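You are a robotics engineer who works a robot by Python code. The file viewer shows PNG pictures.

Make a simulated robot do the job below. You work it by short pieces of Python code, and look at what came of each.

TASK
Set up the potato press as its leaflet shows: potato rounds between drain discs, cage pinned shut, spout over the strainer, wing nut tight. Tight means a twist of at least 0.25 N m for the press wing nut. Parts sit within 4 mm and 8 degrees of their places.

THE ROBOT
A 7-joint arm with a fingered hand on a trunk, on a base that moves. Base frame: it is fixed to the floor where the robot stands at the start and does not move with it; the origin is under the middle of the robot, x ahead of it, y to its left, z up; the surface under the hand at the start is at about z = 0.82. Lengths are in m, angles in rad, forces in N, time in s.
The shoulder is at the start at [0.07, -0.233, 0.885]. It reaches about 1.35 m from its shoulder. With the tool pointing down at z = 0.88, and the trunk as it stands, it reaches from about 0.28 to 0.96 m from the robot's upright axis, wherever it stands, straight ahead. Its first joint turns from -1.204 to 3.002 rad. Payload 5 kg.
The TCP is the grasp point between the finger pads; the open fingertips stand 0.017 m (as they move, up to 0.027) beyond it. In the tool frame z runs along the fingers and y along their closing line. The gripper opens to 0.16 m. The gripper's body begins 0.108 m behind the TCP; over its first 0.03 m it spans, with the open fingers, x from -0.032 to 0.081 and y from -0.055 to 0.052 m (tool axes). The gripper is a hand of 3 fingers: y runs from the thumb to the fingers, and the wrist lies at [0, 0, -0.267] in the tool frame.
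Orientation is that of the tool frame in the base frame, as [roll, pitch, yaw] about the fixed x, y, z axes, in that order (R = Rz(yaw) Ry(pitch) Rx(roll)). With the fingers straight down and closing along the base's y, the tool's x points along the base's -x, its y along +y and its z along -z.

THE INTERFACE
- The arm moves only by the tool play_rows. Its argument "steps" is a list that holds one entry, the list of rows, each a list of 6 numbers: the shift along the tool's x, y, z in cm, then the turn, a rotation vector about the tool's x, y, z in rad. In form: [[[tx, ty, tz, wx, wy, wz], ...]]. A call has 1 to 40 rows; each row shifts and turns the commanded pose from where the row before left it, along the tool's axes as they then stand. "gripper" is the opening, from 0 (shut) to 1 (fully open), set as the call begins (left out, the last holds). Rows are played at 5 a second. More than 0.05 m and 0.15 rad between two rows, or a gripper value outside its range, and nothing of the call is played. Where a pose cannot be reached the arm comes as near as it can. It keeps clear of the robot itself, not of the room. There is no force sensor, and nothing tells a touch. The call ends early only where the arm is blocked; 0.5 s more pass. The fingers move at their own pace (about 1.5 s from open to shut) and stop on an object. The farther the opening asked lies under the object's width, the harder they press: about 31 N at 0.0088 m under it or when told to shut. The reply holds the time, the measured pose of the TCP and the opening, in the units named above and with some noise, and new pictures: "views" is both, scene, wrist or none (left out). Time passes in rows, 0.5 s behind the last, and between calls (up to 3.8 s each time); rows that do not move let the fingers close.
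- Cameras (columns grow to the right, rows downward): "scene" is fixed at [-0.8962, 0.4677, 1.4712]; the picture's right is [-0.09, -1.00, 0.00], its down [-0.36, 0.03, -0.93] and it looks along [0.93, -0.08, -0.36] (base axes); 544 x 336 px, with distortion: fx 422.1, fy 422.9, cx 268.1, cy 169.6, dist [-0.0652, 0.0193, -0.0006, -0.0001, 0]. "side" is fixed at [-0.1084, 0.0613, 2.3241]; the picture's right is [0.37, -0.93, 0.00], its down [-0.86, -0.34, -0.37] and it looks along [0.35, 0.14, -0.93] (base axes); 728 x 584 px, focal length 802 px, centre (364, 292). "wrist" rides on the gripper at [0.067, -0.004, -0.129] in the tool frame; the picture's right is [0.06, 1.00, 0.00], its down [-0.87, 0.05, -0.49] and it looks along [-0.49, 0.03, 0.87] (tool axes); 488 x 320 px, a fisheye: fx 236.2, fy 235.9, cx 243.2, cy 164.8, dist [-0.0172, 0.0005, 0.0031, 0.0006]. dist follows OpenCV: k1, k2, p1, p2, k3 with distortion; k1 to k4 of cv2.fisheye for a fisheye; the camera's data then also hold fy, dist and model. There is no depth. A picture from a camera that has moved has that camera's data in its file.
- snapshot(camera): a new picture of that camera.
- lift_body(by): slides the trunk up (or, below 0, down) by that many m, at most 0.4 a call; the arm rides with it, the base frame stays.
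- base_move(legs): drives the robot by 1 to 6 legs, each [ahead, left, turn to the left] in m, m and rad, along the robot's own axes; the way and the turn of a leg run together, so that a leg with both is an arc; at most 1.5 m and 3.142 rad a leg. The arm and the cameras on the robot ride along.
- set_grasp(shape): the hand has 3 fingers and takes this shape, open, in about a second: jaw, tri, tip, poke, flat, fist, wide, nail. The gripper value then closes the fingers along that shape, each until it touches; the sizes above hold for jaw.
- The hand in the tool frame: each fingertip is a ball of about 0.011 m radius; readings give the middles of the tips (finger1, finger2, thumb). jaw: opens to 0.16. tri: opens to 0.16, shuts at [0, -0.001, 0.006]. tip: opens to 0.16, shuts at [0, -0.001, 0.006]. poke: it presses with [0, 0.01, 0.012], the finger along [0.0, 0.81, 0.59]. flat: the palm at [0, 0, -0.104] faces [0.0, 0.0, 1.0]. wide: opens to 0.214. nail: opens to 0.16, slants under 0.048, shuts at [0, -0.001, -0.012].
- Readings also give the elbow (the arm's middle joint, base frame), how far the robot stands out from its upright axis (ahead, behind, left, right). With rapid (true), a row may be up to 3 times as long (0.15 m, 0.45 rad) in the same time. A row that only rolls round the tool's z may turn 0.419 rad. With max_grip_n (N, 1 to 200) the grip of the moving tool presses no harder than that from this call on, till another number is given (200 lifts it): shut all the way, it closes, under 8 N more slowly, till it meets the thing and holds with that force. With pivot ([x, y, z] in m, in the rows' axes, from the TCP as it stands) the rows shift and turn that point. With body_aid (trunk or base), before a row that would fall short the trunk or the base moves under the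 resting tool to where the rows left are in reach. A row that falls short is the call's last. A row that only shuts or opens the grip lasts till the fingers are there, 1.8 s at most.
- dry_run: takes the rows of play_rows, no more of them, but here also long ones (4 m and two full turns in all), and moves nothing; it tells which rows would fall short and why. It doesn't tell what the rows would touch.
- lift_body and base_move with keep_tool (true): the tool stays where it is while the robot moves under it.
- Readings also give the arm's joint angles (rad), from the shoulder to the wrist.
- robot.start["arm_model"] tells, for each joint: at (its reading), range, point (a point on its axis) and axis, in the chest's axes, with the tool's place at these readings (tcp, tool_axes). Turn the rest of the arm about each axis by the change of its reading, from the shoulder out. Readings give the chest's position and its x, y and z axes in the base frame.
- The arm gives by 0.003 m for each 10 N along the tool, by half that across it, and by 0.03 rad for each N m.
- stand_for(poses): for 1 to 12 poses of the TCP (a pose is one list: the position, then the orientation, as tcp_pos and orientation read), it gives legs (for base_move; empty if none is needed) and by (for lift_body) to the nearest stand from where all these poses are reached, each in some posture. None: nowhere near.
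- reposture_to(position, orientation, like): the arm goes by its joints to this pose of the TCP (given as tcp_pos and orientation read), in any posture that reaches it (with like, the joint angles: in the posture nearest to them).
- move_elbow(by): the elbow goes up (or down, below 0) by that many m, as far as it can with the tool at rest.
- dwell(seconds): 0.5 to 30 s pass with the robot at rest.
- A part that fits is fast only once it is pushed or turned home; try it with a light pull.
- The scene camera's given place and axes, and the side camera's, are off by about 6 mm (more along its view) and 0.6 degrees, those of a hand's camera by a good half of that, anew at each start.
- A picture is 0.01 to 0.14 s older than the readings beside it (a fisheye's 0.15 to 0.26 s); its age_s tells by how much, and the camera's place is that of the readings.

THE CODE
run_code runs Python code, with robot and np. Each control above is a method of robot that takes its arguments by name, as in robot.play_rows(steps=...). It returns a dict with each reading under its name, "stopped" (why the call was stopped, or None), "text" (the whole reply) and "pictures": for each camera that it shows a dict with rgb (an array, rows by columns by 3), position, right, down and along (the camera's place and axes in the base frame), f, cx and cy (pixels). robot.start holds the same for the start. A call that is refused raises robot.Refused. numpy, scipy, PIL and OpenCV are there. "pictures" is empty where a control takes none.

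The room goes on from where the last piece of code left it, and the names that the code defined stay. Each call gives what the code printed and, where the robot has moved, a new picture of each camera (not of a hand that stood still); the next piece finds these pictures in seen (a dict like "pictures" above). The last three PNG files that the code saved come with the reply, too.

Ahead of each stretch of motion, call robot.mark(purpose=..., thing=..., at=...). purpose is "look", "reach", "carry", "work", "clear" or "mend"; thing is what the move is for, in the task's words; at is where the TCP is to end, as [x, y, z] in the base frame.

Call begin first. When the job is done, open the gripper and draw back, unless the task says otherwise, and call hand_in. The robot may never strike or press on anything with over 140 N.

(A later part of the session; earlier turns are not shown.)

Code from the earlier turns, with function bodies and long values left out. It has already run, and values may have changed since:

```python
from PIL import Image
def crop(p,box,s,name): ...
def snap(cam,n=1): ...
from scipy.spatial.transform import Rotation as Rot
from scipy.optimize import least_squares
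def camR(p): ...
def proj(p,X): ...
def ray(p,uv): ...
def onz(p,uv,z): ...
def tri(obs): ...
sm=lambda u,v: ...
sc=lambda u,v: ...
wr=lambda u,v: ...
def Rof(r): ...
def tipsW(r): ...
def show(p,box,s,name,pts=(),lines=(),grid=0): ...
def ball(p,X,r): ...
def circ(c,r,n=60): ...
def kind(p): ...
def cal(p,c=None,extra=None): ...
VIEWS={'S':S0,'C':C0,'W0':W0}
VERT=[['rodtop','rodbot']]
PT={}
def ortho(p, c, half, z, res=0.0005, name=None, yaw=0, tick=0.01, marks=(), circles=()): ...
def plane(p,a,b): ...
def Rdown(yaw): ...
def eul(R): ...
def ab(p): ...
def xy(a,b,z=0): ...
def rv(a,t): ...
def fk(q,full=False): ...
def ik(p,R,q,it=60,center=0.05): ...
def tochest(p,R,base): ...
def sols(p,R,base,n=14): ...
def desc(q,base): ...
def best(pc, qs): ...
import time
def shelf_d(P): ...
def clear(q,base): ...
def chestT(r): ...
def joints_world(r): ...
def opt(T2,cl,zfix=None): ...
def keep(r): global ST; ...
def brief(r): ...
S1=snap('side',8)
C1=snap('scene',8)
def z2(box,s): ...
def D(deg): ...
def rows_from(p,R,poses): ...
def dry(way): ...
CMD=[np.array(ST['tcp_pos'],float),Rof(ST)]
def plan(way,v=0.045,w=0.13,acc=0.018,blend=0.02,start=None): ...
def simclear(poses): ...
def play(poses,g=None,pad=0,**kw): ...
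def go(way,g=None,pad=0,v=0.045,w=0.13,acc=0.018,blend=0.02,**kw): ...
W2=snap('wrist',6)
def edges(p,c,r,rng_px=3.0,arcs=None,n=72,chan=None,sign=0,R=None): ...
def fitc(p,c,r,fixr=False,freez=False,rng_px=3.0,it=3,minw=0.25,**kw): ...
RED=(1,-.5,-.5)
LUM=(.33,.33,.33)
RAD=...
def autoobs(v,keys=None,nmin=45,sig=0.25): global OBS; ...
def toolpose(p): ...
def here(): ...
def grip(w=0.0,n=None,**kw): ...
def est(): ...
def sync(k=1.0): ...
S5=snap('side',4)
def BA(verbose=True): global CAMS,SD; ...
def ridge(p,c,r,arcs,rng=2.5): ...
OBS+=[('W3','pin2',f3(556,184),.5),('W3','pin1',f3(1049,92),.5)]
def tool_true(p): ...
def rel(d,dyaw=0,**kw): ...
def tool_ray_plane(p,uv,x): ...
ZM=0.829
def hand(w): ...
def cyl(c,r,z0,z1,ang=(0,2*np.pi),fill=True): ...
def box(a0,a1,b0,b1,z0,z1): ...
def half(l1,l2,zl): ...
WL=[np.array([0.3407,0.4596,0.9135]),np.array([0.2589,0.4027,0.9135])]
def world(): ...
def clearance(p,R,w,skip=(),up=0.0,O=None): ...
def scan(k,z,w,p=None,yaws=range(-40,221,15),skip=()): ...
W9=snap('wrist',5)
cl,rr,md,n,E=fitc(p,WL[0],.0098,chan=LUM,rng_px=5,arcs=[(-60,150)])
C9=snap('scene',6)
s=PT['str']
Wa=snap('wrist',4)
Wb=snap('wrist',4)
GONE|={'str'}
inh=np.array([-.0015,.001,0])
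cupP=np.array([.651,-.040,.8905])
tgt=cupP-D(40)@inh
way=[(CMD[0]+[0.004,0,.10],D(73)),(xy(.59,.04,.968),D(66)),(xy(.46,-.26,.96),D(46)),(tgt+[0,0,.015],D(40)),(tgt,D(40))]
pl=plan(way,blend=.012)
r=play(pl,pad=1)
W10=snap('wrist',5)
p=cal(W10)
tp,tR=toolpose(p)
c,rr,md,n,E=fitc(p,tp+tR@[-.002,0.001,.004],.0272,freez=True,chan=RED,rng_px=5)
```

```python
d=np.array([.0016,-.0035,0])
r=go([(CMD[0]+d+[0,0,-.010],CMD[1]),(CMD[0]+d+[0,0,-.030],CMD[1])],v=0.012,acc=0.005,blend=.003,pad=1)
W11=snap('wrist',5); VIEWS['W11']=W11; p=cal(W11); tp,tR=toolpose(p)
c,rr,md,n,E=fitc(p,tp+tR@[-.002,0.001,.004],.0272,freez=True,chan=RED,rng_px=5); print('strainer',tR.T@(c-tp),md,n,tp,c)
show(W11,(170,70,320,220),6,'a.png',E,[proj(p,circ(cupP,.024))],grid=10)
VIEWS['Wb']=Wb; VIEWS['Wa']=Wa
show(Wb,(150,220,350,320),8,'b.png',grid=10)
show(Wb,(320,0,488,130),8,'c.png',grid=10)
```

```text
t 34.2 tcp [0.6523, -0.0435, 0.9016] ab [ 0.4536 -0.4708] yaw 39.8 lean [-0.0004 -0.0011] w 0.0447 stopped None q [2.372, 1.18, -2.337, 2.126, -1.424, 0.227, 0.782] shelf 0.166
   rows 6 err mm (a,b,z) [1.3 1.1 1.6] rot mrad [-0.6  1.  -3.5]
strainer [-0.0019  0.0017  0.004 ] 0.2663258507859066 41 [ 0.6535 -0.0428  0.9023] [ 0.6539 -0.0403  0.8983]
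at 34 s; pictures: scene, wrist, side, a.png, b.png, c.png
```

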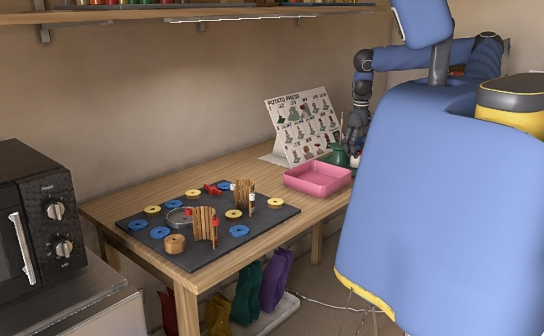

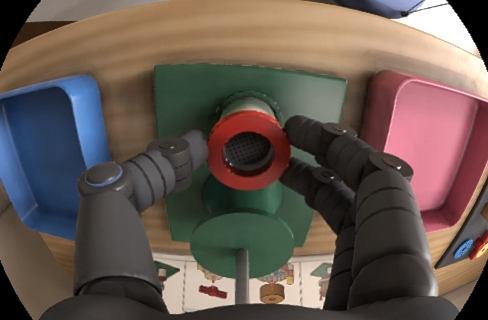

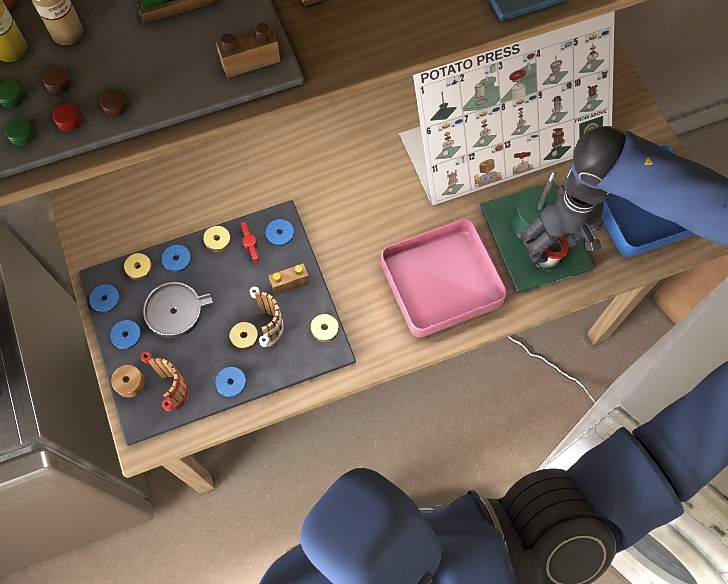

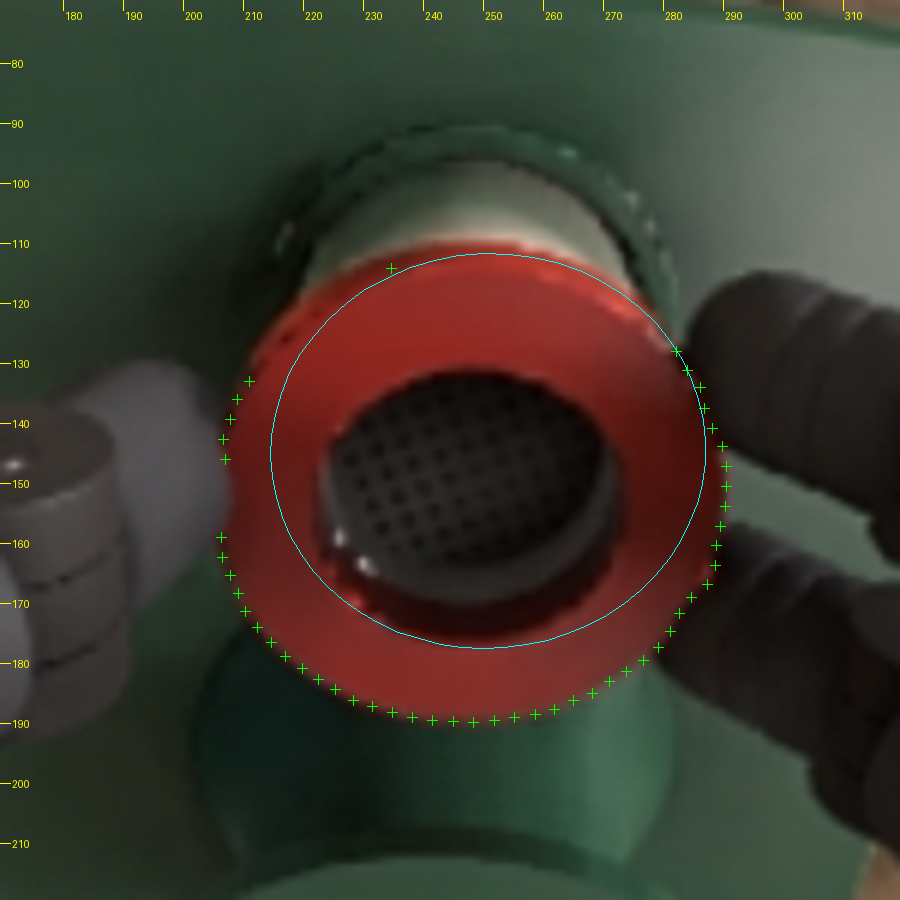

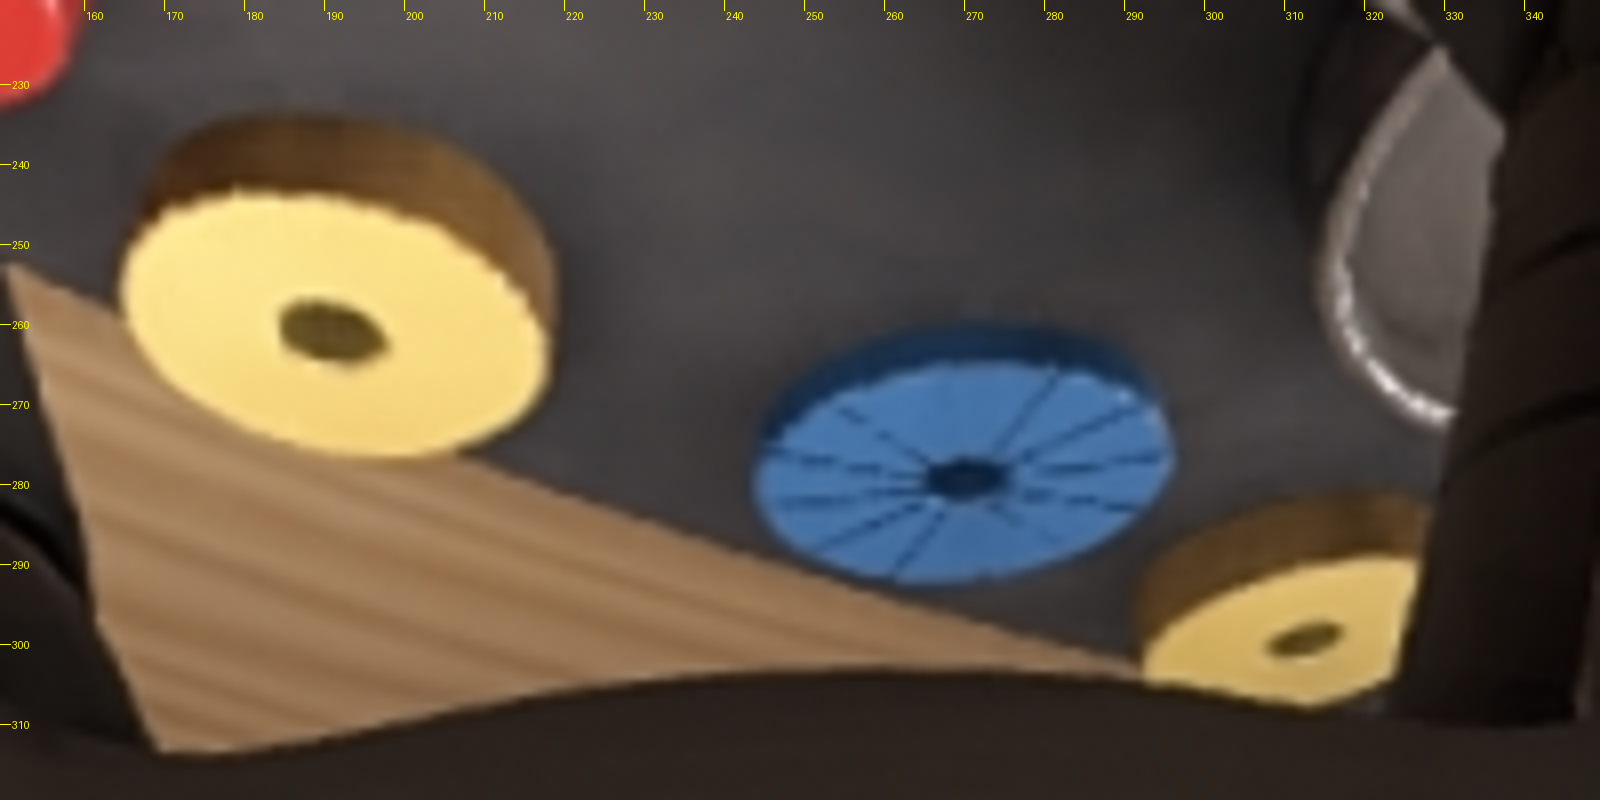

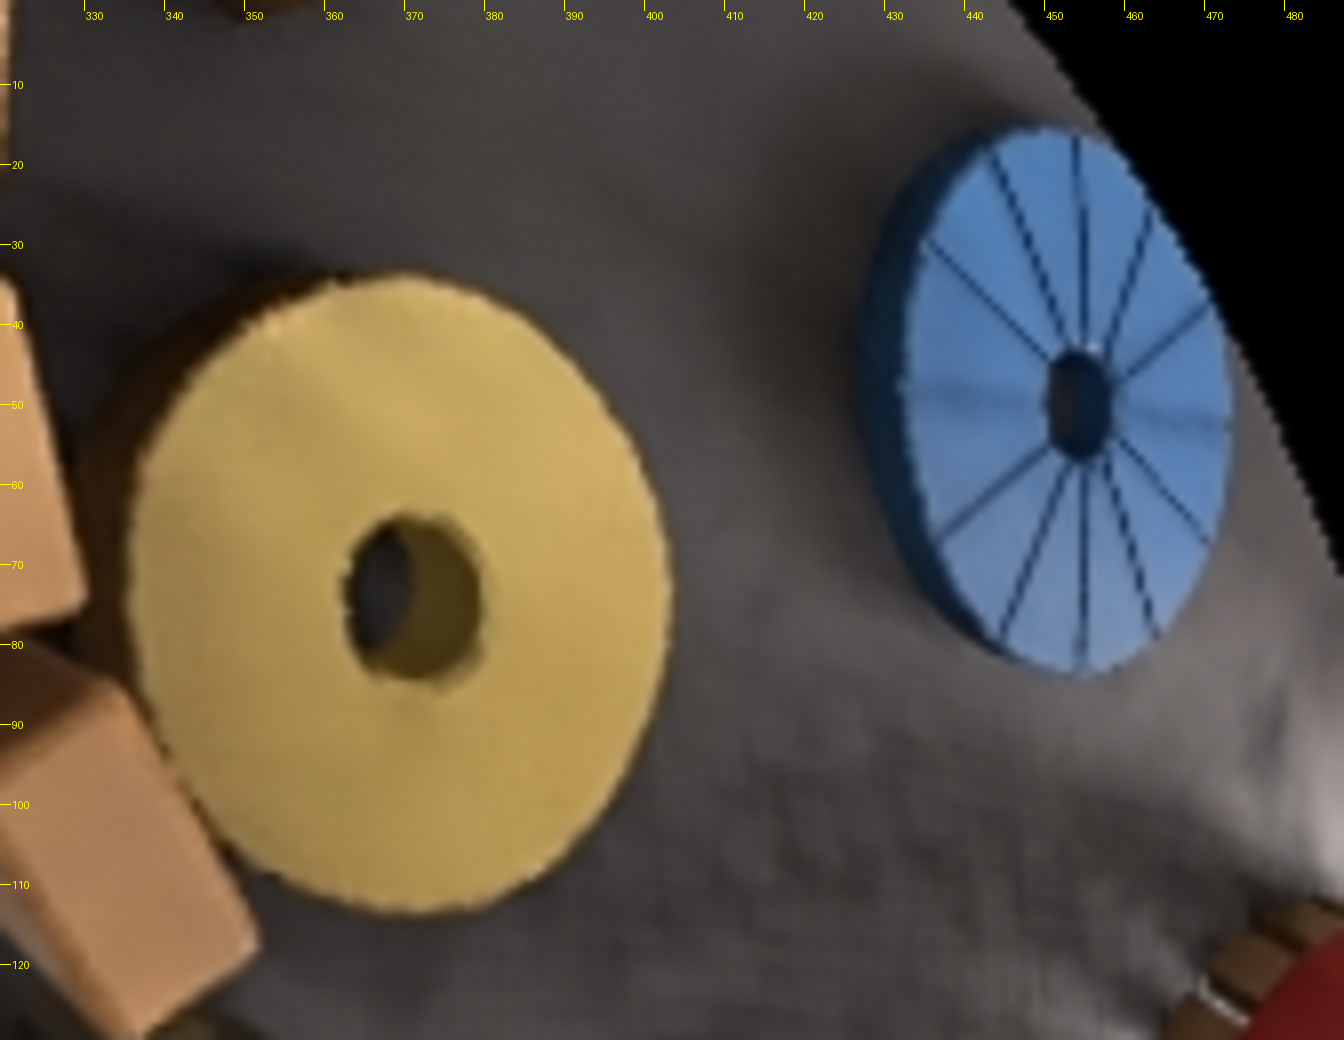

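```python
autoobs('Wa',['str','y2','y3','b2','b5'],nmin=38)
f=z2((150,50),6)
OBS+=[('W10','bc1',f(57,74),.7),('W10','bc4',f(1079,146),.7),('W10','bc2',f(872,1083),.7),('W10','bc3',f(135,1046),.7)]
p=cal(W10); c,rr,md,n,E=fitc(p,PT['rodbot'],.0417,rng_px=3,fixr=True,arcs=[(-50,140)]); print(c,md,n); OBS.append(('W10','rodbot',proj(p,c)[0],.3))
BA()
def wall(p,k,r,uvt,uvb):
    X=onz(p,uvt,PT[k][2]); d=ray(p,uvb)[0]; o=p['position']; t=((X-o)[:2]@d[:2])/(d[:2]@d[:2]); return PT[k][2]-(o+t*d)[2]
p=CAMS['Wa']; f=z2((150,220),8); g=z2((320,0),8)
print('y3',wall(p,'y3',.0266,f(290,191),f(300,112)),'b2',wall(p,'b2',.029,f(980,361),f(990,321)),'y4',wall(p,'y4',0,f(1340,562),f(1320,494)),'b5',wall(p,'b5',0,g(905,370),g(858,335)))
p=CAMS['W2']; h=z2((150,0),5)
for z in (.848,.851,.854):
    c,rr,md,n,E=fitc(p,np.r_[PT['pan'][:2],z],.055,rng_px=3,chan=LUM); c2,rr2,md2,n2,E2=fitc(cal(S1),np.r_[PT['pan'][:2],z],.055,rng_px=2,chan=LUM,arcs=[(-80,110)]); c3,rr3,md3,n3,E3=fitc(cal(S5),np.r_[PT['pan'][:2],z],.055,rng_px=2,chan=LUM)
    print(z,(c-PT['pan'])[:2],rr,md,n,'| side',(c3-PT['pan'])[:2],rr3,md3,n3)
for n in ['pan','y2','b2','rodbot','rodtop','matc1']: print(n,PT[n],ab(PT[n]),SD[n])
show(W2,(390,10,488,120),10,'a.png',[],[proj(p,circ(np.r_[PT['pan'][:2],z],.055)) for z in(.831,.851)],grid=10)
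show(C1,(160,195,215,240),20,'b.png',[],[proj(cal(C1),circ(np.r_[PT['pan'][:2],z],.055)) for z in(.831,.851)],grid=10)
```

```text
Wa ['str', 'y3', 'b2', 'b5']
[0.7156 0.012  0.9075] 0.2629736490691259 26
side [-0.0018  0.0004  0.0021 -0.0011  0.0025 -0.004 ] sd [0.0035 0.0037 0.0023 0.0024 0.0022 0.0015]
scene [ 0.0083  0.0058 -0.0066 -0.0185  0.0034  0.0027] sd [0.003  0.003  0.0035 0.0024 0.0023 0.0022]
wrist [-0.0018  0.0011  0.0005 -0.0008  0.0046  0.0007] sd [0.0008 0.0008 0.0012 0.0019 0.0021 0.0019]
C rms 0.26 [] 
W0 rms 0.3 [] [-0.1  0.4  0.1 -1.5 -0.4  0.8]
S rms 0.21 [] 
W1 rms 0.27 [] [ 0.2 -0.2 -0.1  0.2  1.7 -1.5]
W2 rms 0.23 [] [-1.1  0.9  1.5 -1.7 -0.5  0.9]
W5 rms 0.18 [] [ 0.2 -0.2 -0.6  0.4  0.8 -0.8]
W3 rms 0.23 [] [-0.4 -0.7 -1.1  2.2 -2.8  3.8]
W9 rms 0.08 [] [ 0.3  0.2  0.5  0.6  1.3 -1.6]
Wa rms 0.1 [] [ 0.3  0.  -0.9 -0.7 -0.2 -0.1]
W10 rms 0.23 [] [ 0.1 -0.3  0.9  0.4  0.4 -0.4]
y3 0.012278022362673058 b2 0.00637769894384832 y4 0.013138024639315904 b5 0.007085725379051833
0.848 [-0.0013  0.0017] 0.055937273965298566 0.20473266700576548 54 | side [0.0001 0.0006] 0.05594487837425609 0.15074690280291092 69
0.851 [ 0.0006 -0.0014] 0.055163992728397546 0.19048325879844044 53 | side [-0.0006 -0.0005] 0.05581875985898715 0.1837194833704609 69
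0.854 [ 0.0024 -0.0044] 0.05439171317864809 0.19893680624681997 54 | side [-0.0014 -0.0016] 0.055720457898997586 0.15375248396898375 69
pan [0.2687 0.6122 0.8357] [0.6105 0.2725] [0.0011 0.0011 0.0016]
y2 [0.2721 0.4603 0.8447] [0.511  0.1578] [0.0009 0.0008 0.0013]
b2 [0.3728 0.6584 0.8382] [0.7186 0.2367] [0.001  0.001  0.0013]
rodbot [0.7139 0.0111 0.9085] [ 0.5359 -0.4718] [0.0013 0.0011 0.0017]
rodtop [0.7139 0.0111 1.0465] [ 0.5359 -0.4718] [0.0013 0.0011 0.0021]
matc1 [0.3075 0.2411 0.8276] [ 0.3897 -0.0282] [0.001  0.0009 0.0016]
at 34 s; pictures: a.png, b.png
```

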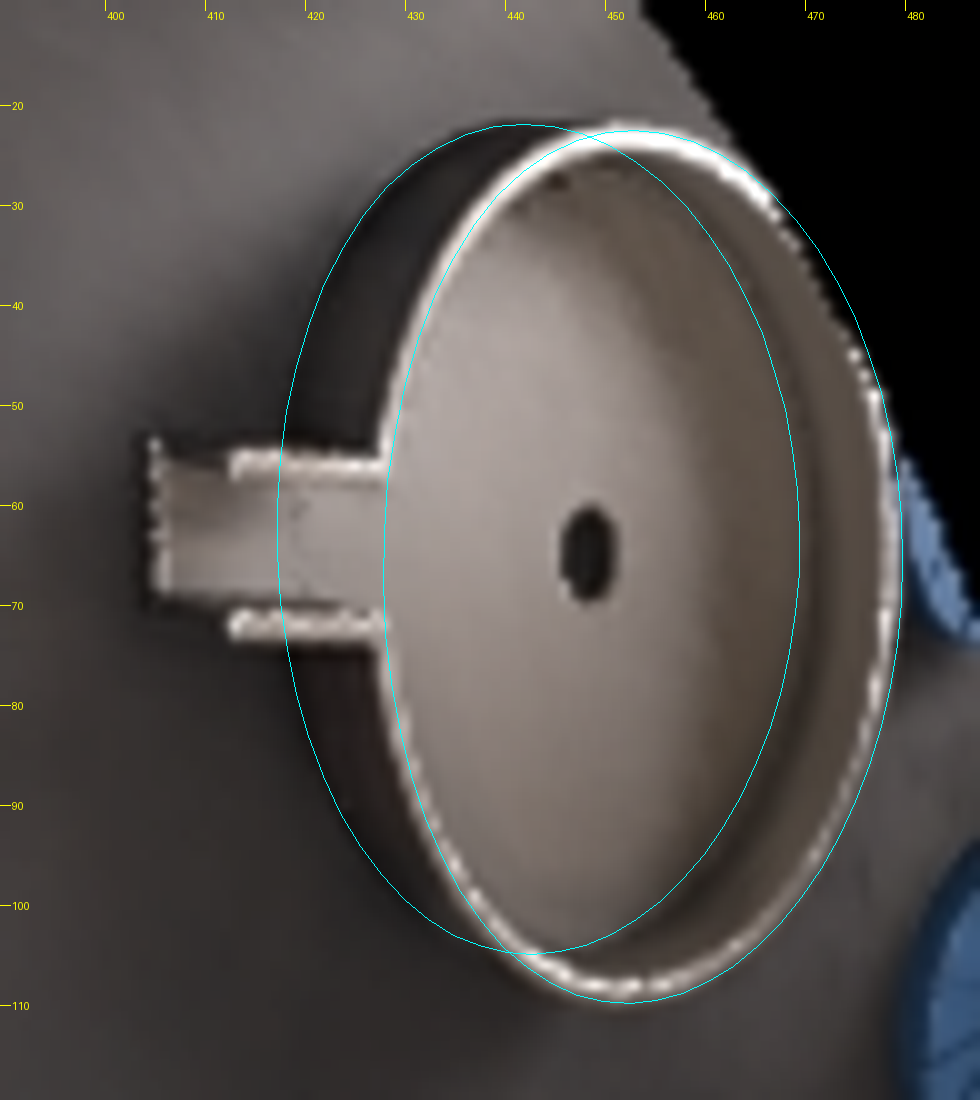

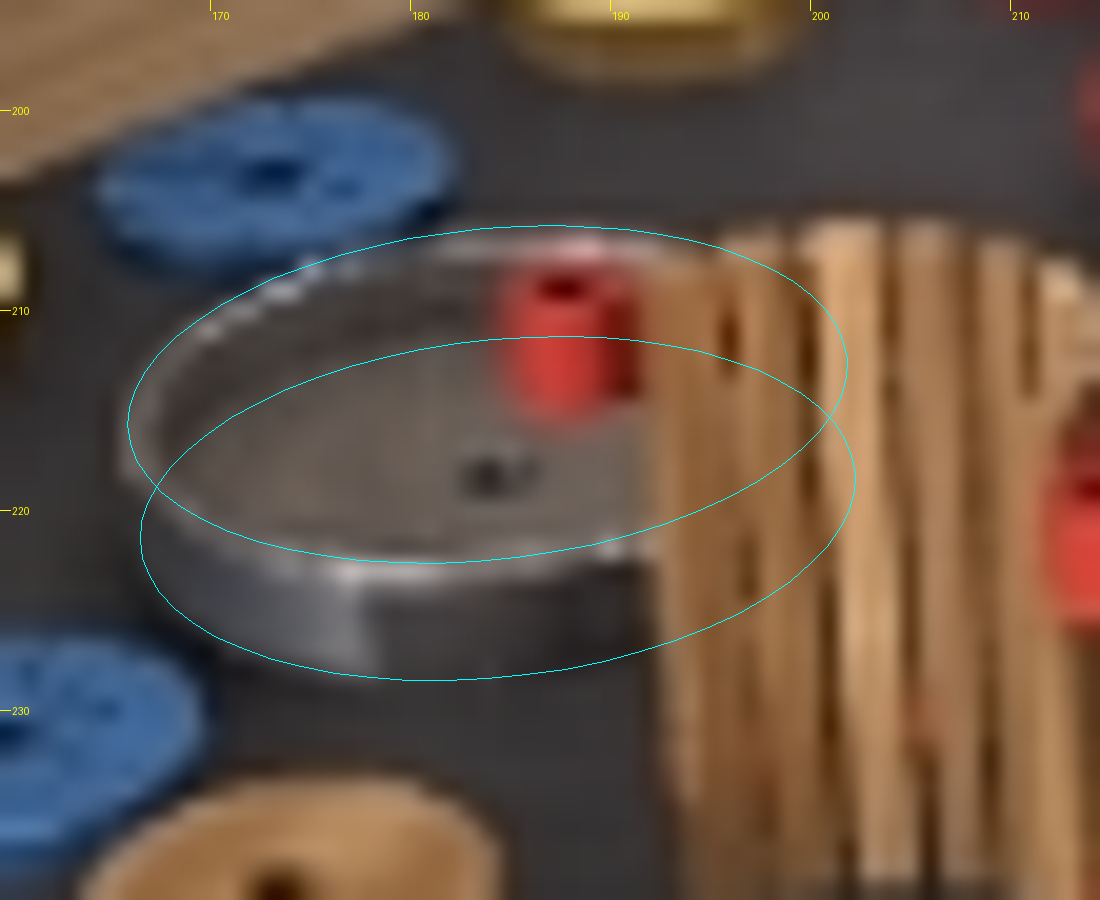

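```python
ZM=0.8315; OBJ=world()
p=CAMS['W2']; e=onz(p,[(413,55.6),(413,72.2),(428,56),(428,72.1)],.8495); m=(e[0]+e[1])/2-PT['pan']; print('spout dir W2',np.degrees(np.arctan2(m[1],m[0])),np.linalg.norm(m[:2]))
p=CAMS['W1']; f=z2((90,85),6); e=onz(p,[f(764,695),f(764,735)],.8495); m=(e[0]+e[1])/2-PT['pan']; print('W1',np.degrees(np.arctan2(m[1],m[0])))
m=PT['ring']-PT['rodbot']; print('ring dir',np.degrees(np.arctan2(m[1],m[0])),np.linalg.norm(m[:2])); m=PT['bc1']-PT['bc3']+PT['bc4']-PT['bc2']; print('base dir',np.degrees(np.arctan2(m[1],m[0])))
def DT(yaw,tilt): return D(yaw)@Rot.from_euler('y',-np.radians(tilt)).as_matrix()
print(DT(0,14))
def panpose(c,yaw,zb):
    R=DT(yaw,14); xh=D(yaw)[:,0]
    return np.r_[c[:2],zb+.0155]+.008*xh-R@[0,0,.006],R
for y in (125,129,132,135,140):
    p_,R_=panpose(PT['pan'],y,ZM); print(y,clearance(p_,R_,.122,('pan',),.06))
p_,R_=panpose(PT['pan'],132,ZM)
print(dry([(CMD[0]+[0,0,.06],CMD[1]),(xy(.5,-.1,.99),DT(80,5)),(p_+[0,0,.12],R_),(p_,R_)]))
H=hand(.11); p2,R2=panpose(PT['rodbot'],38.5,.9085); rod=np.c_[np.tile(PT['rodbot'][:2],(30,1)),np.linspace(.92,1.0465,30)]
print('rod top in tool',R2.T@(PT['rodtop']-p2))
```

```text
spout dir W2 -52.27675614169945 0.07715476303390811
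W1 -49.671775980250274
ring dir -141.75772632652755 0.08135200838378558
base dir -140.42823548577468
[[-0.9703  0.      0.2419]
 [ 0.      1.      0.    ]
 [-0.2419  0.     -0.9703]]
125 (np.float64(0.004593169562428763), 'b2')
129 (np.float64(0.005844037669995684), 'b2')
132 (np.float64(0.007326769067570599), 'b2')
135 (np.float64(0.009209307353153617), 'b2')
140 (np.float64(0.013149253619214377), 'b2')
every row is in reach
rod top in tool [-0.0374  0.     -0.1109]
at 34 s; pictures: scene, wrist, side
```

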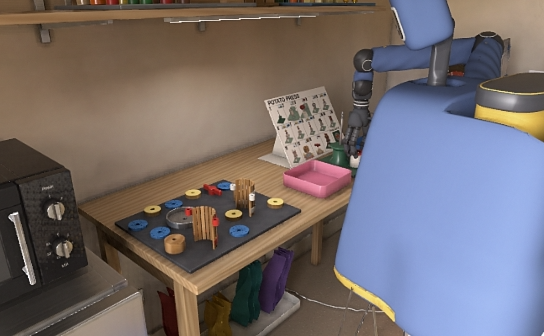

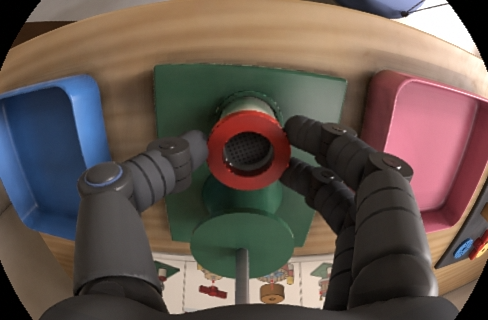

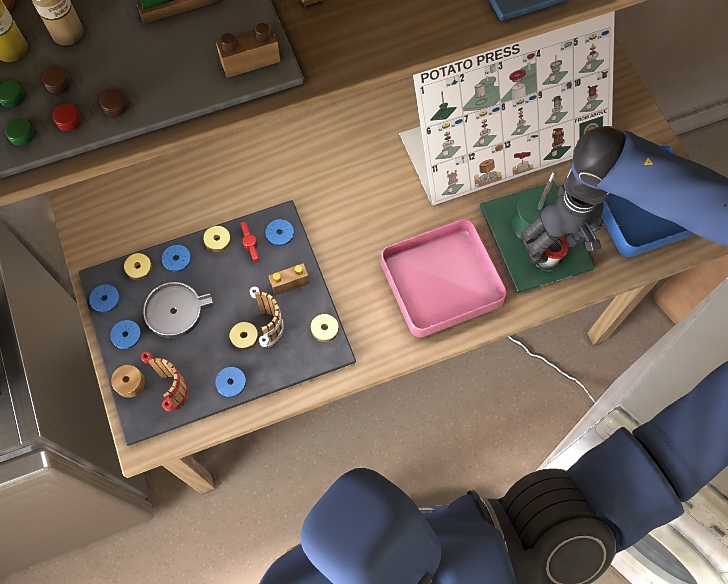

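```python
def play(poses,g=None,pad=0,lead=0,**kw):
    rows=[[0.]*6]*lead+rows_from(CMD[0],CMD[1],poses)+[[0.]*6]*pad
    if g is not None: kw['gripper']=float(np.clip(g/0.16,0,1))
    r=keep(robot.play_rows(steps=[rows],**kw))
    if poses: CMD[0],CMD[1]=np.array(poses[-1][0]),poses[-1][1]
    brief(r); e=np.array(r['tcp_pos'])-CMD[0]; er=Rot.from_matrix(Rof(r)@CMD[1].T).as_rotvec()
    print('   rows',len(rows),'err mm (a,b,z)',(1000*np.r_[ab(e),e[2]]).round(1),'rot mrad',(1000*np.r_[ab(er),er[2]]).round(1))
    if r['stopped']: print(r['text'])
    return r
fl=lambda p:[float(x) for x in p]
robot.mark(purpose='clear',thing='strainer',at=fl(CMD[0]+[0,0,.06]))
r=grip(.066)
W12=snap('wrist',4); VIEWS['W12']=W12
p_,R_=panpose(PT['pan'],134,ZM)
way=[(CMD[0]+[0,0,.06],CMD[1]),(xy(.47,-.33,.975),D(48)),(xy(.56,.05,.98),DT(110,10)),(p_+[0,0,.12],R_),(p_+[0,0,.05],R_)]
pl=plan(way,blend=.012); print(len(pl),simclear(pl)[0].min()); print(min(clearance(a,b,.122) for a,b in pl[9:]))
robot.mark(purpose='reach',thing='drip pan with the spout',at=fl(p_))
r=play(pl,g=.122,pad=1)
W13=snap('wrist',5); VIEWS['W13']=W13; R13=ST
show(W12,(170,70,320,220),5,'b.png',grid=10)
p=cal(W13); show(W13,(110,0,400,240),5,'a.png',proj(p,[PT['pan']]),[proj(p,circ(np.r_[PT['pan'][:2],.8495],.0557))],grid=10)
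```

```text
t 35.5 tcp [0.6523, -0.0436, 0.9016] ab [ 0.4535 -0.4709] yaw 39.8 lean [-0.0004 -0.0011] w 0.0645 stopped None q [2.372, 1.18, -2.337, 2.126, -1.424, 0.227, 0.782] shelf 0.166
   rows 1 err mm (a,b,z) [1.2 1.1 1.6] rot mrad [-0.6  1.  -3.5]
   tips [[0.0154, 0.0429, 0.0054], [-0.0149, 0.0428, 0.0073], [-0.0005, -0.045, 0.0051]]
21 0.027190968596535983
(np.float64(0.031348528179011126), 'white')
t 40.2 tcp [0.2762, 0.6088, 0.9038] ab [0.6138 0.2649] yaw 133.93 lean [-0.1681  0.1708] w 0.1205 stopped None q [2.054, 0.024, -1.997, 1.728, -0.827, 0.403, 0.093] shelf 0.03
   rows 22 err mm (a,b,z) [3.  1.8 1. ] rot mrad [-2.4  2.4 -0.5]
at 40 s; pictures: scene, wrist, side, b.png, a.png
```

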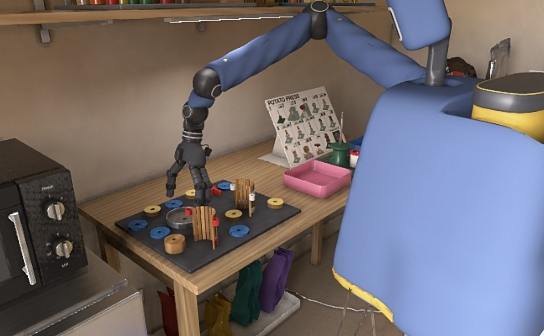

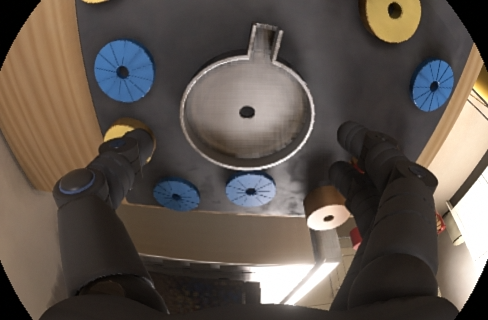

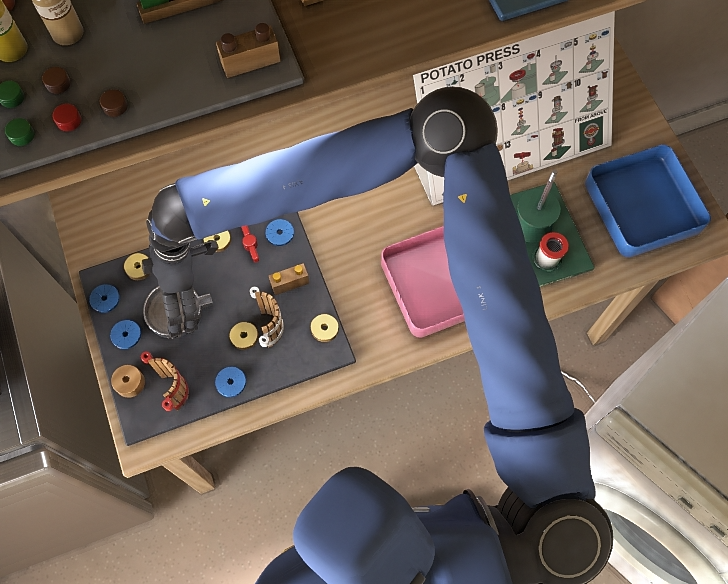

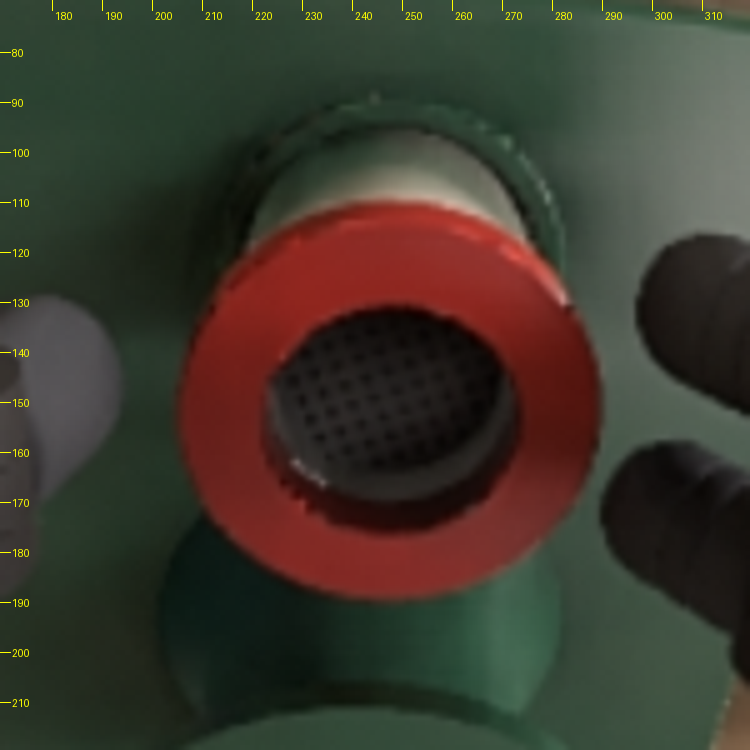

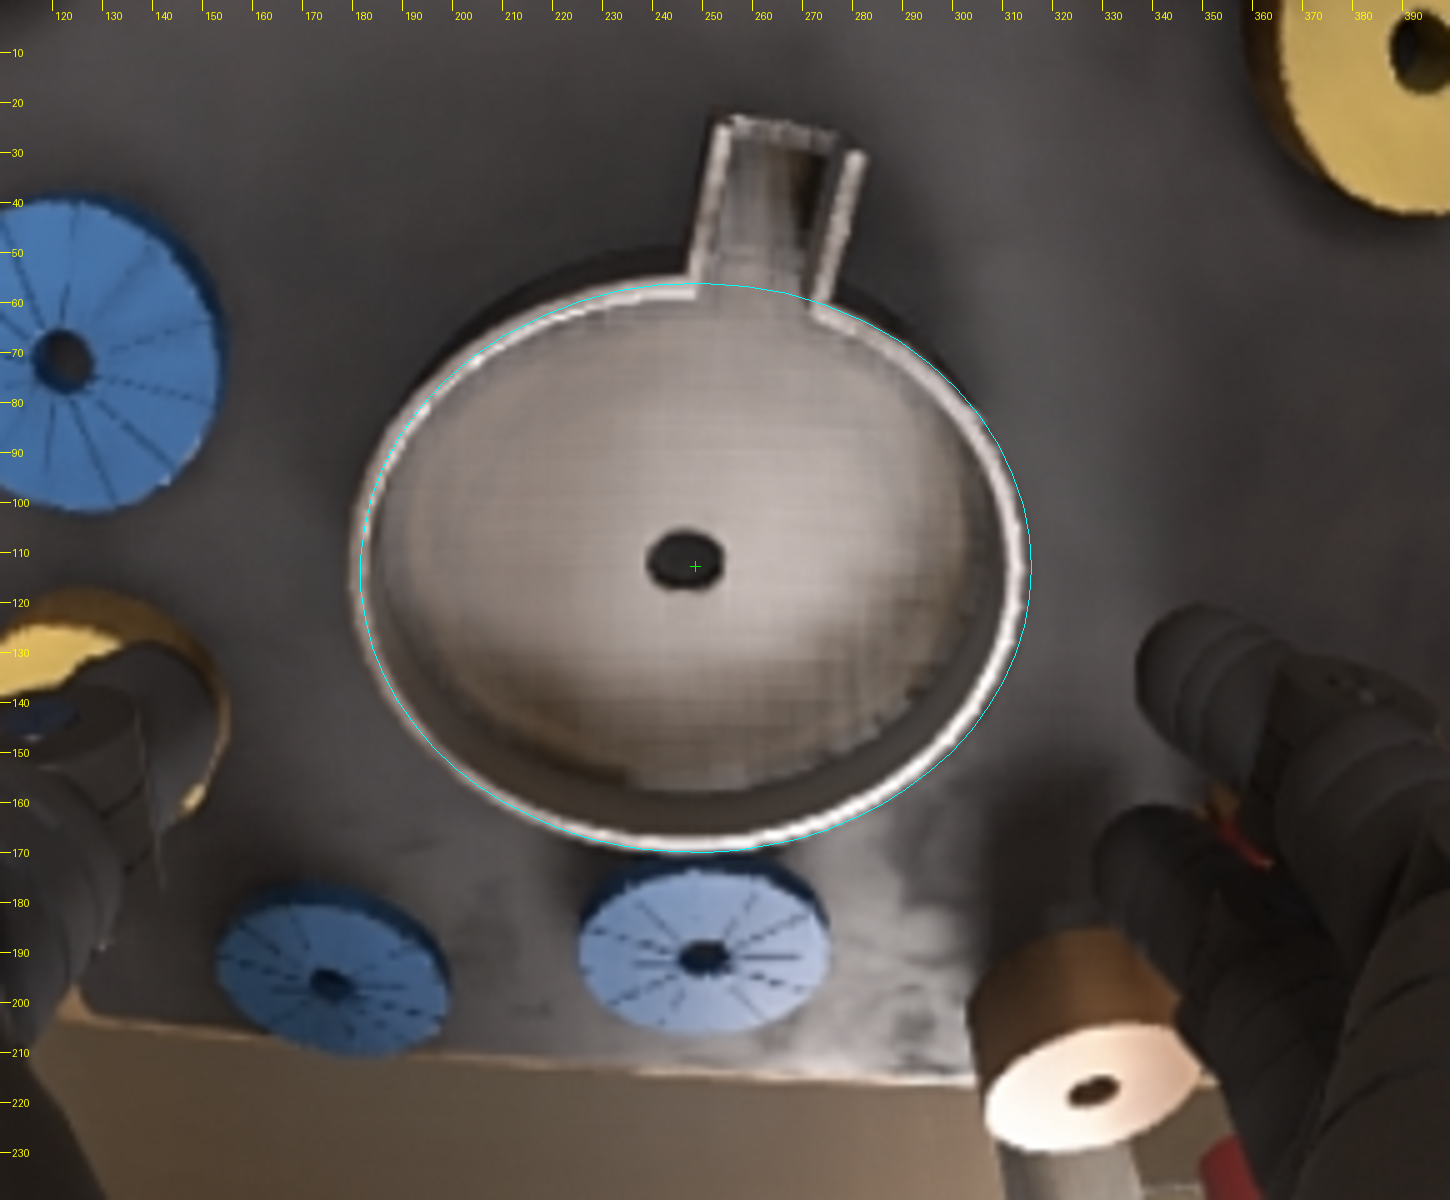

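```python
t=time.time()
autoobs('W13',['b2','b3','b4','b5'],nmin=45)
f=z2((110,0),5); p=cal(W13)
c,rr,md,n,E=fitc(p,onz(p,f(686,560),PT['pan'][2]),.0065,chan=LUM,sign=1,rng_px=2); print('hole',c,rr,md,n); OBS.append(('W13','pan',proj(p,c)[0],.25))
OBS.append(('W13','block',f(1094,1092),.5))
PT['panrim']=np.r_[PT['pan'][:2],.8495]
for v in ['W13','W2','S','W1']:
    p=cal(VIEWS[v]); c,rr,md,n,E=fitc(p,PT['panrim'],.0557,chan=LUM,rng_px=3); print(v,c,rr,md,n); OBS.append((v,'panrim',proj(p,c)[0],.3))
VERT.append(['pan','panrim'])
BA(); print(time.time()-t)
p=CAMS['W13']; tp,tR=tool_true(p); print(tp,CMD[0],Rot.from_matrix(tR@CMD[1].T).as_rotvec())
for n in ['pan','panrim','b2','b3','b4','b5','y2','block']: print(n,PT[n],ab(PT[n]),SD[n])
e=onz(p,[f(724,130),f(856,156),f(697,275),f(822,300)],PT['panrim'][2]); m=(e[0]+e[1])/2-PT['pan']; m2=e[0]+e[1]-e[2]-e[3]; print('spout dir',np.degrees(np.arctan2(m[1],m[0])),np.degrees(np.arctan2(m2[1],m2[0])))
```

```text
W13 ['b2', 'b3', 'b4', 'b5']
hole [0.2704 0.613  0.8357] 0.006563076503569123 0.20120279314210554 62
W13 [0.2702 0.6132 0.8495] 0.0559445588320443 0.19766034629440674 62
W2 [0.2654 0.6131 0.8495] 0.055773011801210935 0.21542271383344724 54
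S [0.2684 0.6123 0.8495] 0.0558802417865906 0.14624565123904484 69
W1 [0.2698 0.6119 0.8495] 0.05648082048464902 0.14846750892723515 66
side [-0.0002  0.0004  0.0025 -0.0008  0.0013 -0.0031] sd [0.0033 0.0036 0.0022 0.0023 0.0021 0.0015]
scene [ 0.0086  0.0057 -0.0073 -0.0188  0.0029  0.0035] sd [0.003  0.0029 0.0033 0.0024 0.0023 0.0022]
wrist [-0.0018  0.0014  0.0014 -0.0008  0.0051  0.0015] sd [0.0007 0.0007 0.001  0.0017 0.002  0.0018]
C rms 0.26 [] 
W0 rms 0.32 [] [ 0.   0.3 -0.  -1.3 -0.3  1. ]
S rms 0.21 [] 
W1 rms 0.27 [] [ 0.1 -0.1 -0.2 -0.2  1.7 -1.7]
W2 rms 0.22 [] [-0.9  1.   1.5 -1.9 -0.4  1. ]
W5 rms 0.19 [] [ 0.3 -0.3 -0.6  0.6  0.8 -0.8]
W3 rms 0.23 [] [-0.3 -0.6 -1.2  2.  -2.6  3.5]
W9 rms 0.09 [] [-0.   0.3  0.2  0.3  0.7 -2. ]
Wa rms 0.11 [] [-0.   0.1 -1.1 -1.1 -0.6 -0.6]
W10 rms 0.22 [] [ 0.1 -0.4  0.9  0.6  0.4 -0.4]
W13 rms 0.11 [] [ 0.5 -0.   0.7  0.9  0.8  0.8]
14.04558539390564
[0.2776 0.6073 0.9025] [0.2752 0.6054 0.9028] [-0.0056  0.0012 -0.0005]
pan [0.2693 0.613  0.8352] [0.6114 0.2727] [0.0007 0.0007 0.0013]
panrim [0.2692 0.613  0.8493] [0.6114 0.2727] [0.0007 0.0007 0.0012]
b2 [0.3733 0.659  0.8379] [0.7194 0.2368] [0.0008 0.0008 0.0012]
b3 [0.2424 0.7521 0.8378] [0.6852 0.3938] [0.0009 0.001  0.0012]
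b4 [0.1909 0.6777 0.8378] [0.597  0.3733] [0.0008 0.0008 0.0012]
b5 [0.1798 0.4465 0.8378] [0.4333 0.2096] [0.0007 0.0006 0.0012]
y2 [0.2727 0.461  0.8443] [0.5118 0.1579] [0.0007 0.0006 0.0012]
block [0.1075 0.6249 0.86  ] [0.4998 0.3903] [0.0009 0.0009 0.0014]
spout dir -52.35025784194099 -51.54163640976427
at 40 s; pictures: none, as the robot has not moved
```

```python
ZM=.831
CMD[0]=(2*tp+np.array(ST['tcp_pos']))/3; CMD[1]=Rot.from_matrix([tR,Rof(ST),CMD[1]]).mean([1,1,1]).as_matrix()
p_,R_=panpose(PT['pan'],134,ZM)
r=go([(p_,R_)],v=0.025,acc=0.009,pad=1)
W14=snap('wrist',4); VIEWS['W14']=W14
r=grip(0,20)
W15=snap('wrist',4); VIEWS['W15']=W15
def pan_in(p,c0,R=None):
    c,rr,md,n,E=fitc(p,c0,.0558,chan=LUM,rng_px=4,freez=True); h,hr,md2,n2,E2=fitc(p,c-[0,0,.0141],.0065,chan=LUM,sign=1,rng_px=3,fixr=True)
    tp,tR=toolpose(p); print('rim',c,tR.T@(c-tp),round(md,2),n,'hole',h,tR.T@(h-tp),round(md2,2),n2); return c,h,np.r_[E,E2]
for W_ in (W14,W15): c,h,E=pan_in(cal(W_),PT['panrim'])
p=cal(W15); tp,tR=toolpose(p)
show(W15,(110,30,400,240),5,'a.png',E,[ball(p,X,.011) for X in tp+np.array(r['fingertips'])@tR.T],grid=10)
```

```text
t 41.3 tcp [0.2742, 0.605, 0.8546] ab [0.6097 0.2635] yaw 133.93 lean [-0.1695  0.1708] w 0.1204 stopped None q [1.993, 0.016, -2.021, 1.733, -0.813, 0.339, 0.084] shelf 0.033
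   rows 5 err mm (a,b,z) [-2.   0.2  2.3] rot mrad [-1.4  3.4 -0.3]
t 43.8 tcp [0.2739, 0.6047, 0.8547] ab [0.6093 0.2634] yaw 133.82 lean [-0.1729  0.1649] w 0.0987 stopped None q [1.993, 0.016, -2.021, 1.73, -0.815, 0.346, 0.086] shelf 0.034
   rows 1 err mm (a,b,z) [-2.4  0.2  2.4] rot mrad [-3.6 10.2 -0.6]
   tips [[0.0143, 0.0577, 0.0066], [-0.0146, 0.0609, 0.0058], [-0.0001, -0.065, 0.0056]]
rim [0.2678 0.6146 0.8436] [-0.0079 -0.0026  0.0119] 0.21 53 hole [0.2679 0.6144 0.8295] [-0.0042 -0.0026  0.0255] 0.25 56
rim [0.2673 0.6142 0.8494] [-0.0093 -0.0018  0.0076] 0.24 46 hole [0.2674 0.6141 0.8353] [-0.0057 -0.002   0.0213] 0.26 58
at 44 s; pictures: scene, wrist, side, a.png
```

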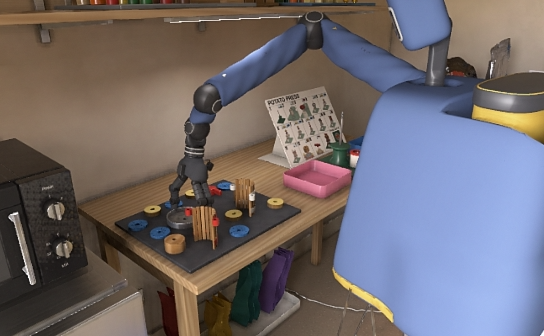

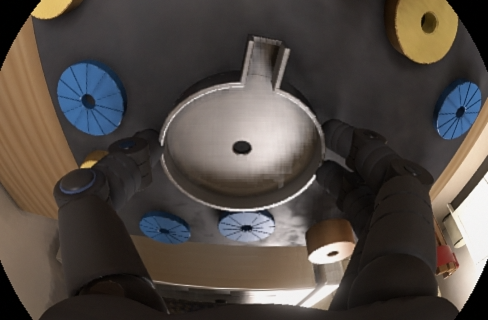

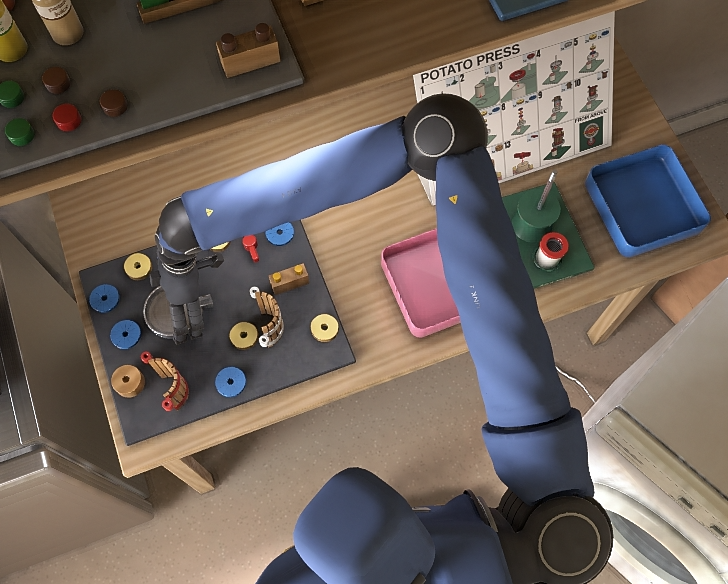

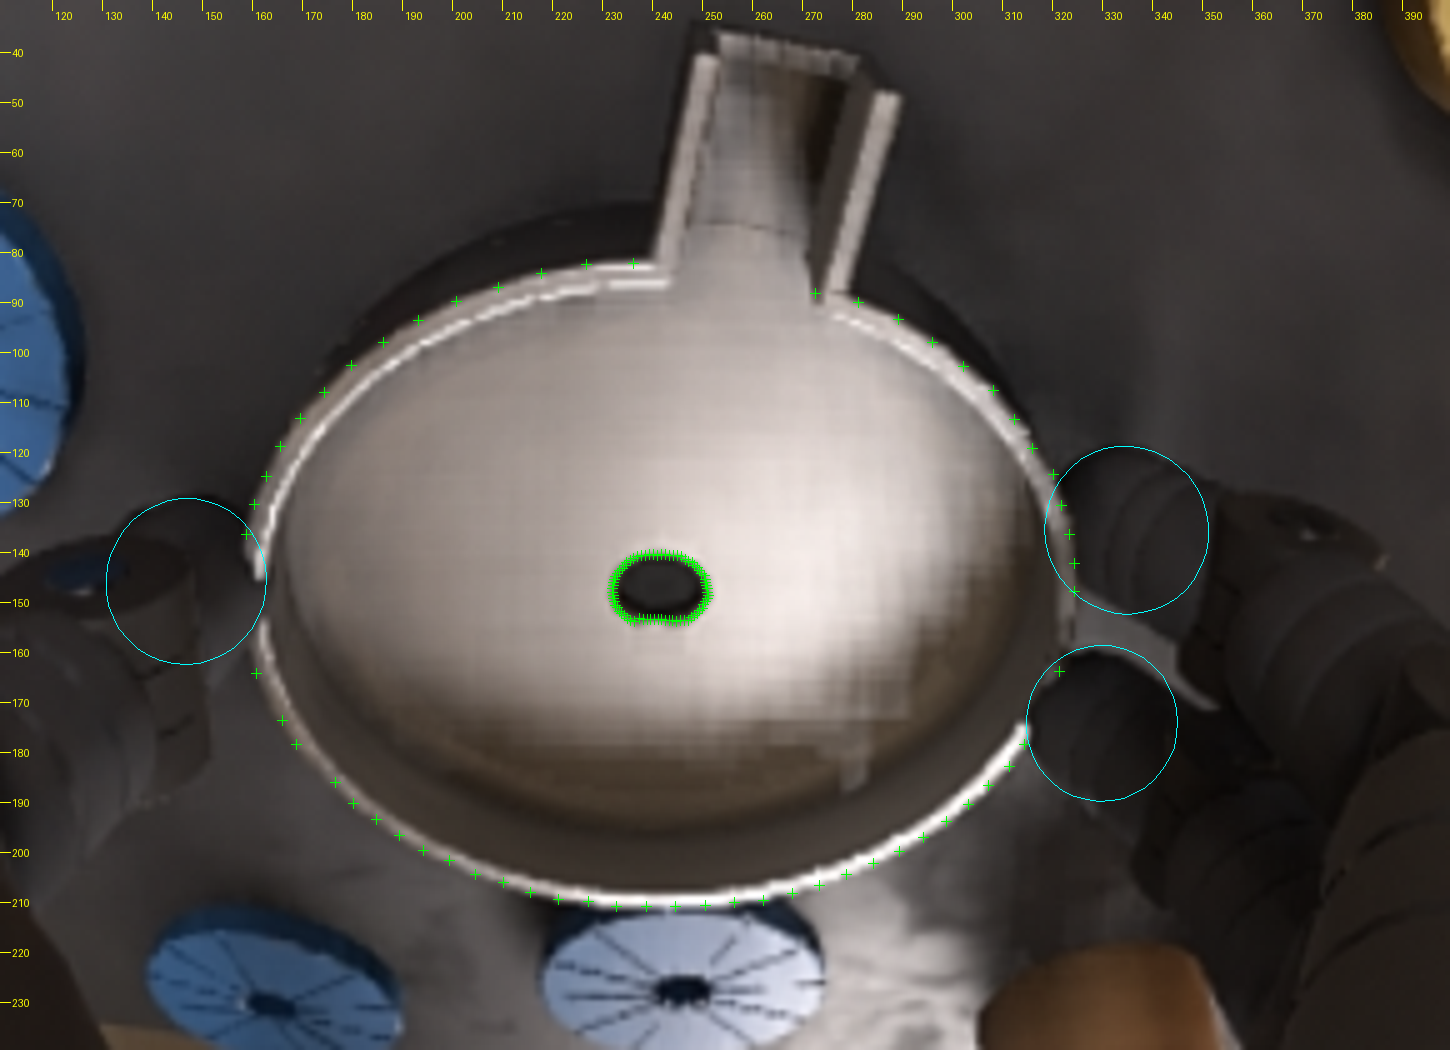

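```python
def pnp(W_,obs,prior=(.0008,.0025)):
    def f(x):
        p=cal(W_,extra=x); return np.r_[np.concatenate([(proj(p,X)[0]-uv)/s for X,uv,s in obs]),x[:3]/prior[0],x[3:]/prior[1]]
    s=least_squares(f,np.zeros(6),x_scale=.002,loss='soft_l1',f_scale=1.5); p=cal(W_,extra=s.x)
    print('pnp',(1000*s.x).round(1),[np.round(proj(p,X)[0]-uv,1).tolist() for X,uv,_ in obs]); return p
def discobs(W_,keys,nmin=35):
    p=cal(W_); out=[]
    for k in keys:
        if k in GONE: continue
        r0,ch=RAD[k]; uv=proj(p,PT[k])[0]
        if not(5<uv[0]<483 and 5<uv[1]<315): continue
        try: c,rr,md,n,E=fitc(p,PT[k],r0,chan=ch,rng_px=4)
        except Exception: continue
        if n>=nmin and md<0.35 and abs(rr-r0)<.0015: out.append((PT[k],proj(p,c)[0],.3))
    return out
def fitc6(p,c,r,R0=np.eye(3),rng_px=3,extra=None,**kw):
    # circle of known radius with free tilt; extra=(dz,r2,kw2): a second circle on the same axis
    c=np.array(c,float); R=R0.copy()
    for j in range(3):
        Es=[(edges(p,c,r,rng_px if j==0 else 1.5,R=R,**kw),0,r)]
        if extra: Es.append((edges(p,c+R[:,2]*extra[0],extra[1],rng_px if j==0 else 1.5,R=R,**extra[2]),extra[0],extra[1]))
        Es=[(ray(p,E[g>.25*np.percentile(g,75)]),dz,rr,E) for (E,g),dz,rr in Es]
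        def res(x):
            Rr=Rot.from_rotvec([x[3],x[4],0]).as_matrix()@R; n=Rr[:,2]; o=[]
            for d,dz,rr,_ in Es:
                cc=x[:3]+n*dz; t=((cc-p['position'])@n)/(d@n); X=p['position']+d*t[:,None]; o.append((np.linalg.norm(X-cc,axis=1)-rr)/(t/p['f']))
            return np.concatenate(o)
        s=least_squares(res,np.r_[c,0,0],loss='cauchy',f_scale=.3,x_scale=[.001]*3+[.01]*2); c=s.x[:3]; R=Rot.from_rotvec([s.x[3],s.x[4],0]).as_matrix()@R
    e=res(np.r_[c,0,0]); return c,R,float(np.median(np.abs(e))),int((np.abs(e)<.6).sum()),np.concatenate([x[3] for x in Es])
for W_ in (W13,W14,W15):
    p=pnp(W_,discobs(W_,['b2','b3','b4','b5','y2'])); tp,tR=tool_true(p)
    c,R,md,n,E=fitc6(p,PT['panrim'],.0558,chan=LUM,rng_px=5,extra=(-.0141,.0065,dict(chan=LUM,sign=1,n=24))); print('tcp',tp,'pan',c,'tilt',R[:2,2],md,n,'in tool',tR.T@(c-tp))
a=show(W14,(130,30,370,240),3.5,None,grid=10); b=show(W15,(130,30,370,240),3.5,None,grid=10)
im=Image.new('RGB',(1680,735)); im.paste(a,(0,0)); im.paste(b,(840,0)); im.save('a.png')
C15=snap('scene',6); show(C15,(155,175,225,240),16,'b.png',[],[proj(cal(C15),circ(np.r_[PT['pan'][:2],z],.0558)) for z in(.831,.8493)],grid=10)
```

```text
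pnp [ 0.5 -0.1  0.4  0.8  1.3  0.2] [[0.1, 0.1], [0.2, -0.1], [-0.0, -0.0], [-0.3, 0.4], [0.2, -0.5]]
tcp [0.2778 0.6071 0.9027] pan [0.2691 0.613  0.8484] tilt [ 0.0094 -0.0051] 0.11784220437554993 84 in tool [0.003  0.0018 0.0552]
pnp [-0.1  1.5 -4.6 -3.8  0.8 -1.6] [[0.1, 0.2], [-0.2, 0.1], [0.1, -0.1]]
tcp [0.2744 0.6041 0.858 ] pan [0.2689 0.6137 0.848 ] tilt [0.0126 0.0016] 0.23074314367932575 81 in tool [-0.008  -0.0028  0.0123]
pnp [ 0.3 -1.8 -0.9 -0.2  0.2 -0.3] [[-0.1, -0.3], [0.2, 0.1], [-0.1, 0.2], [-0.1, -0.1]]
tcp [0.2747 0.6037 0.8541] pan [0.2684 0.613  0.8484] tilt [0.0091 0.0016] 0.24137744412564907 70 in tool [-0.0094 -0.0019  0.0081]
at 44 s; pictures: a.png, b.png
```

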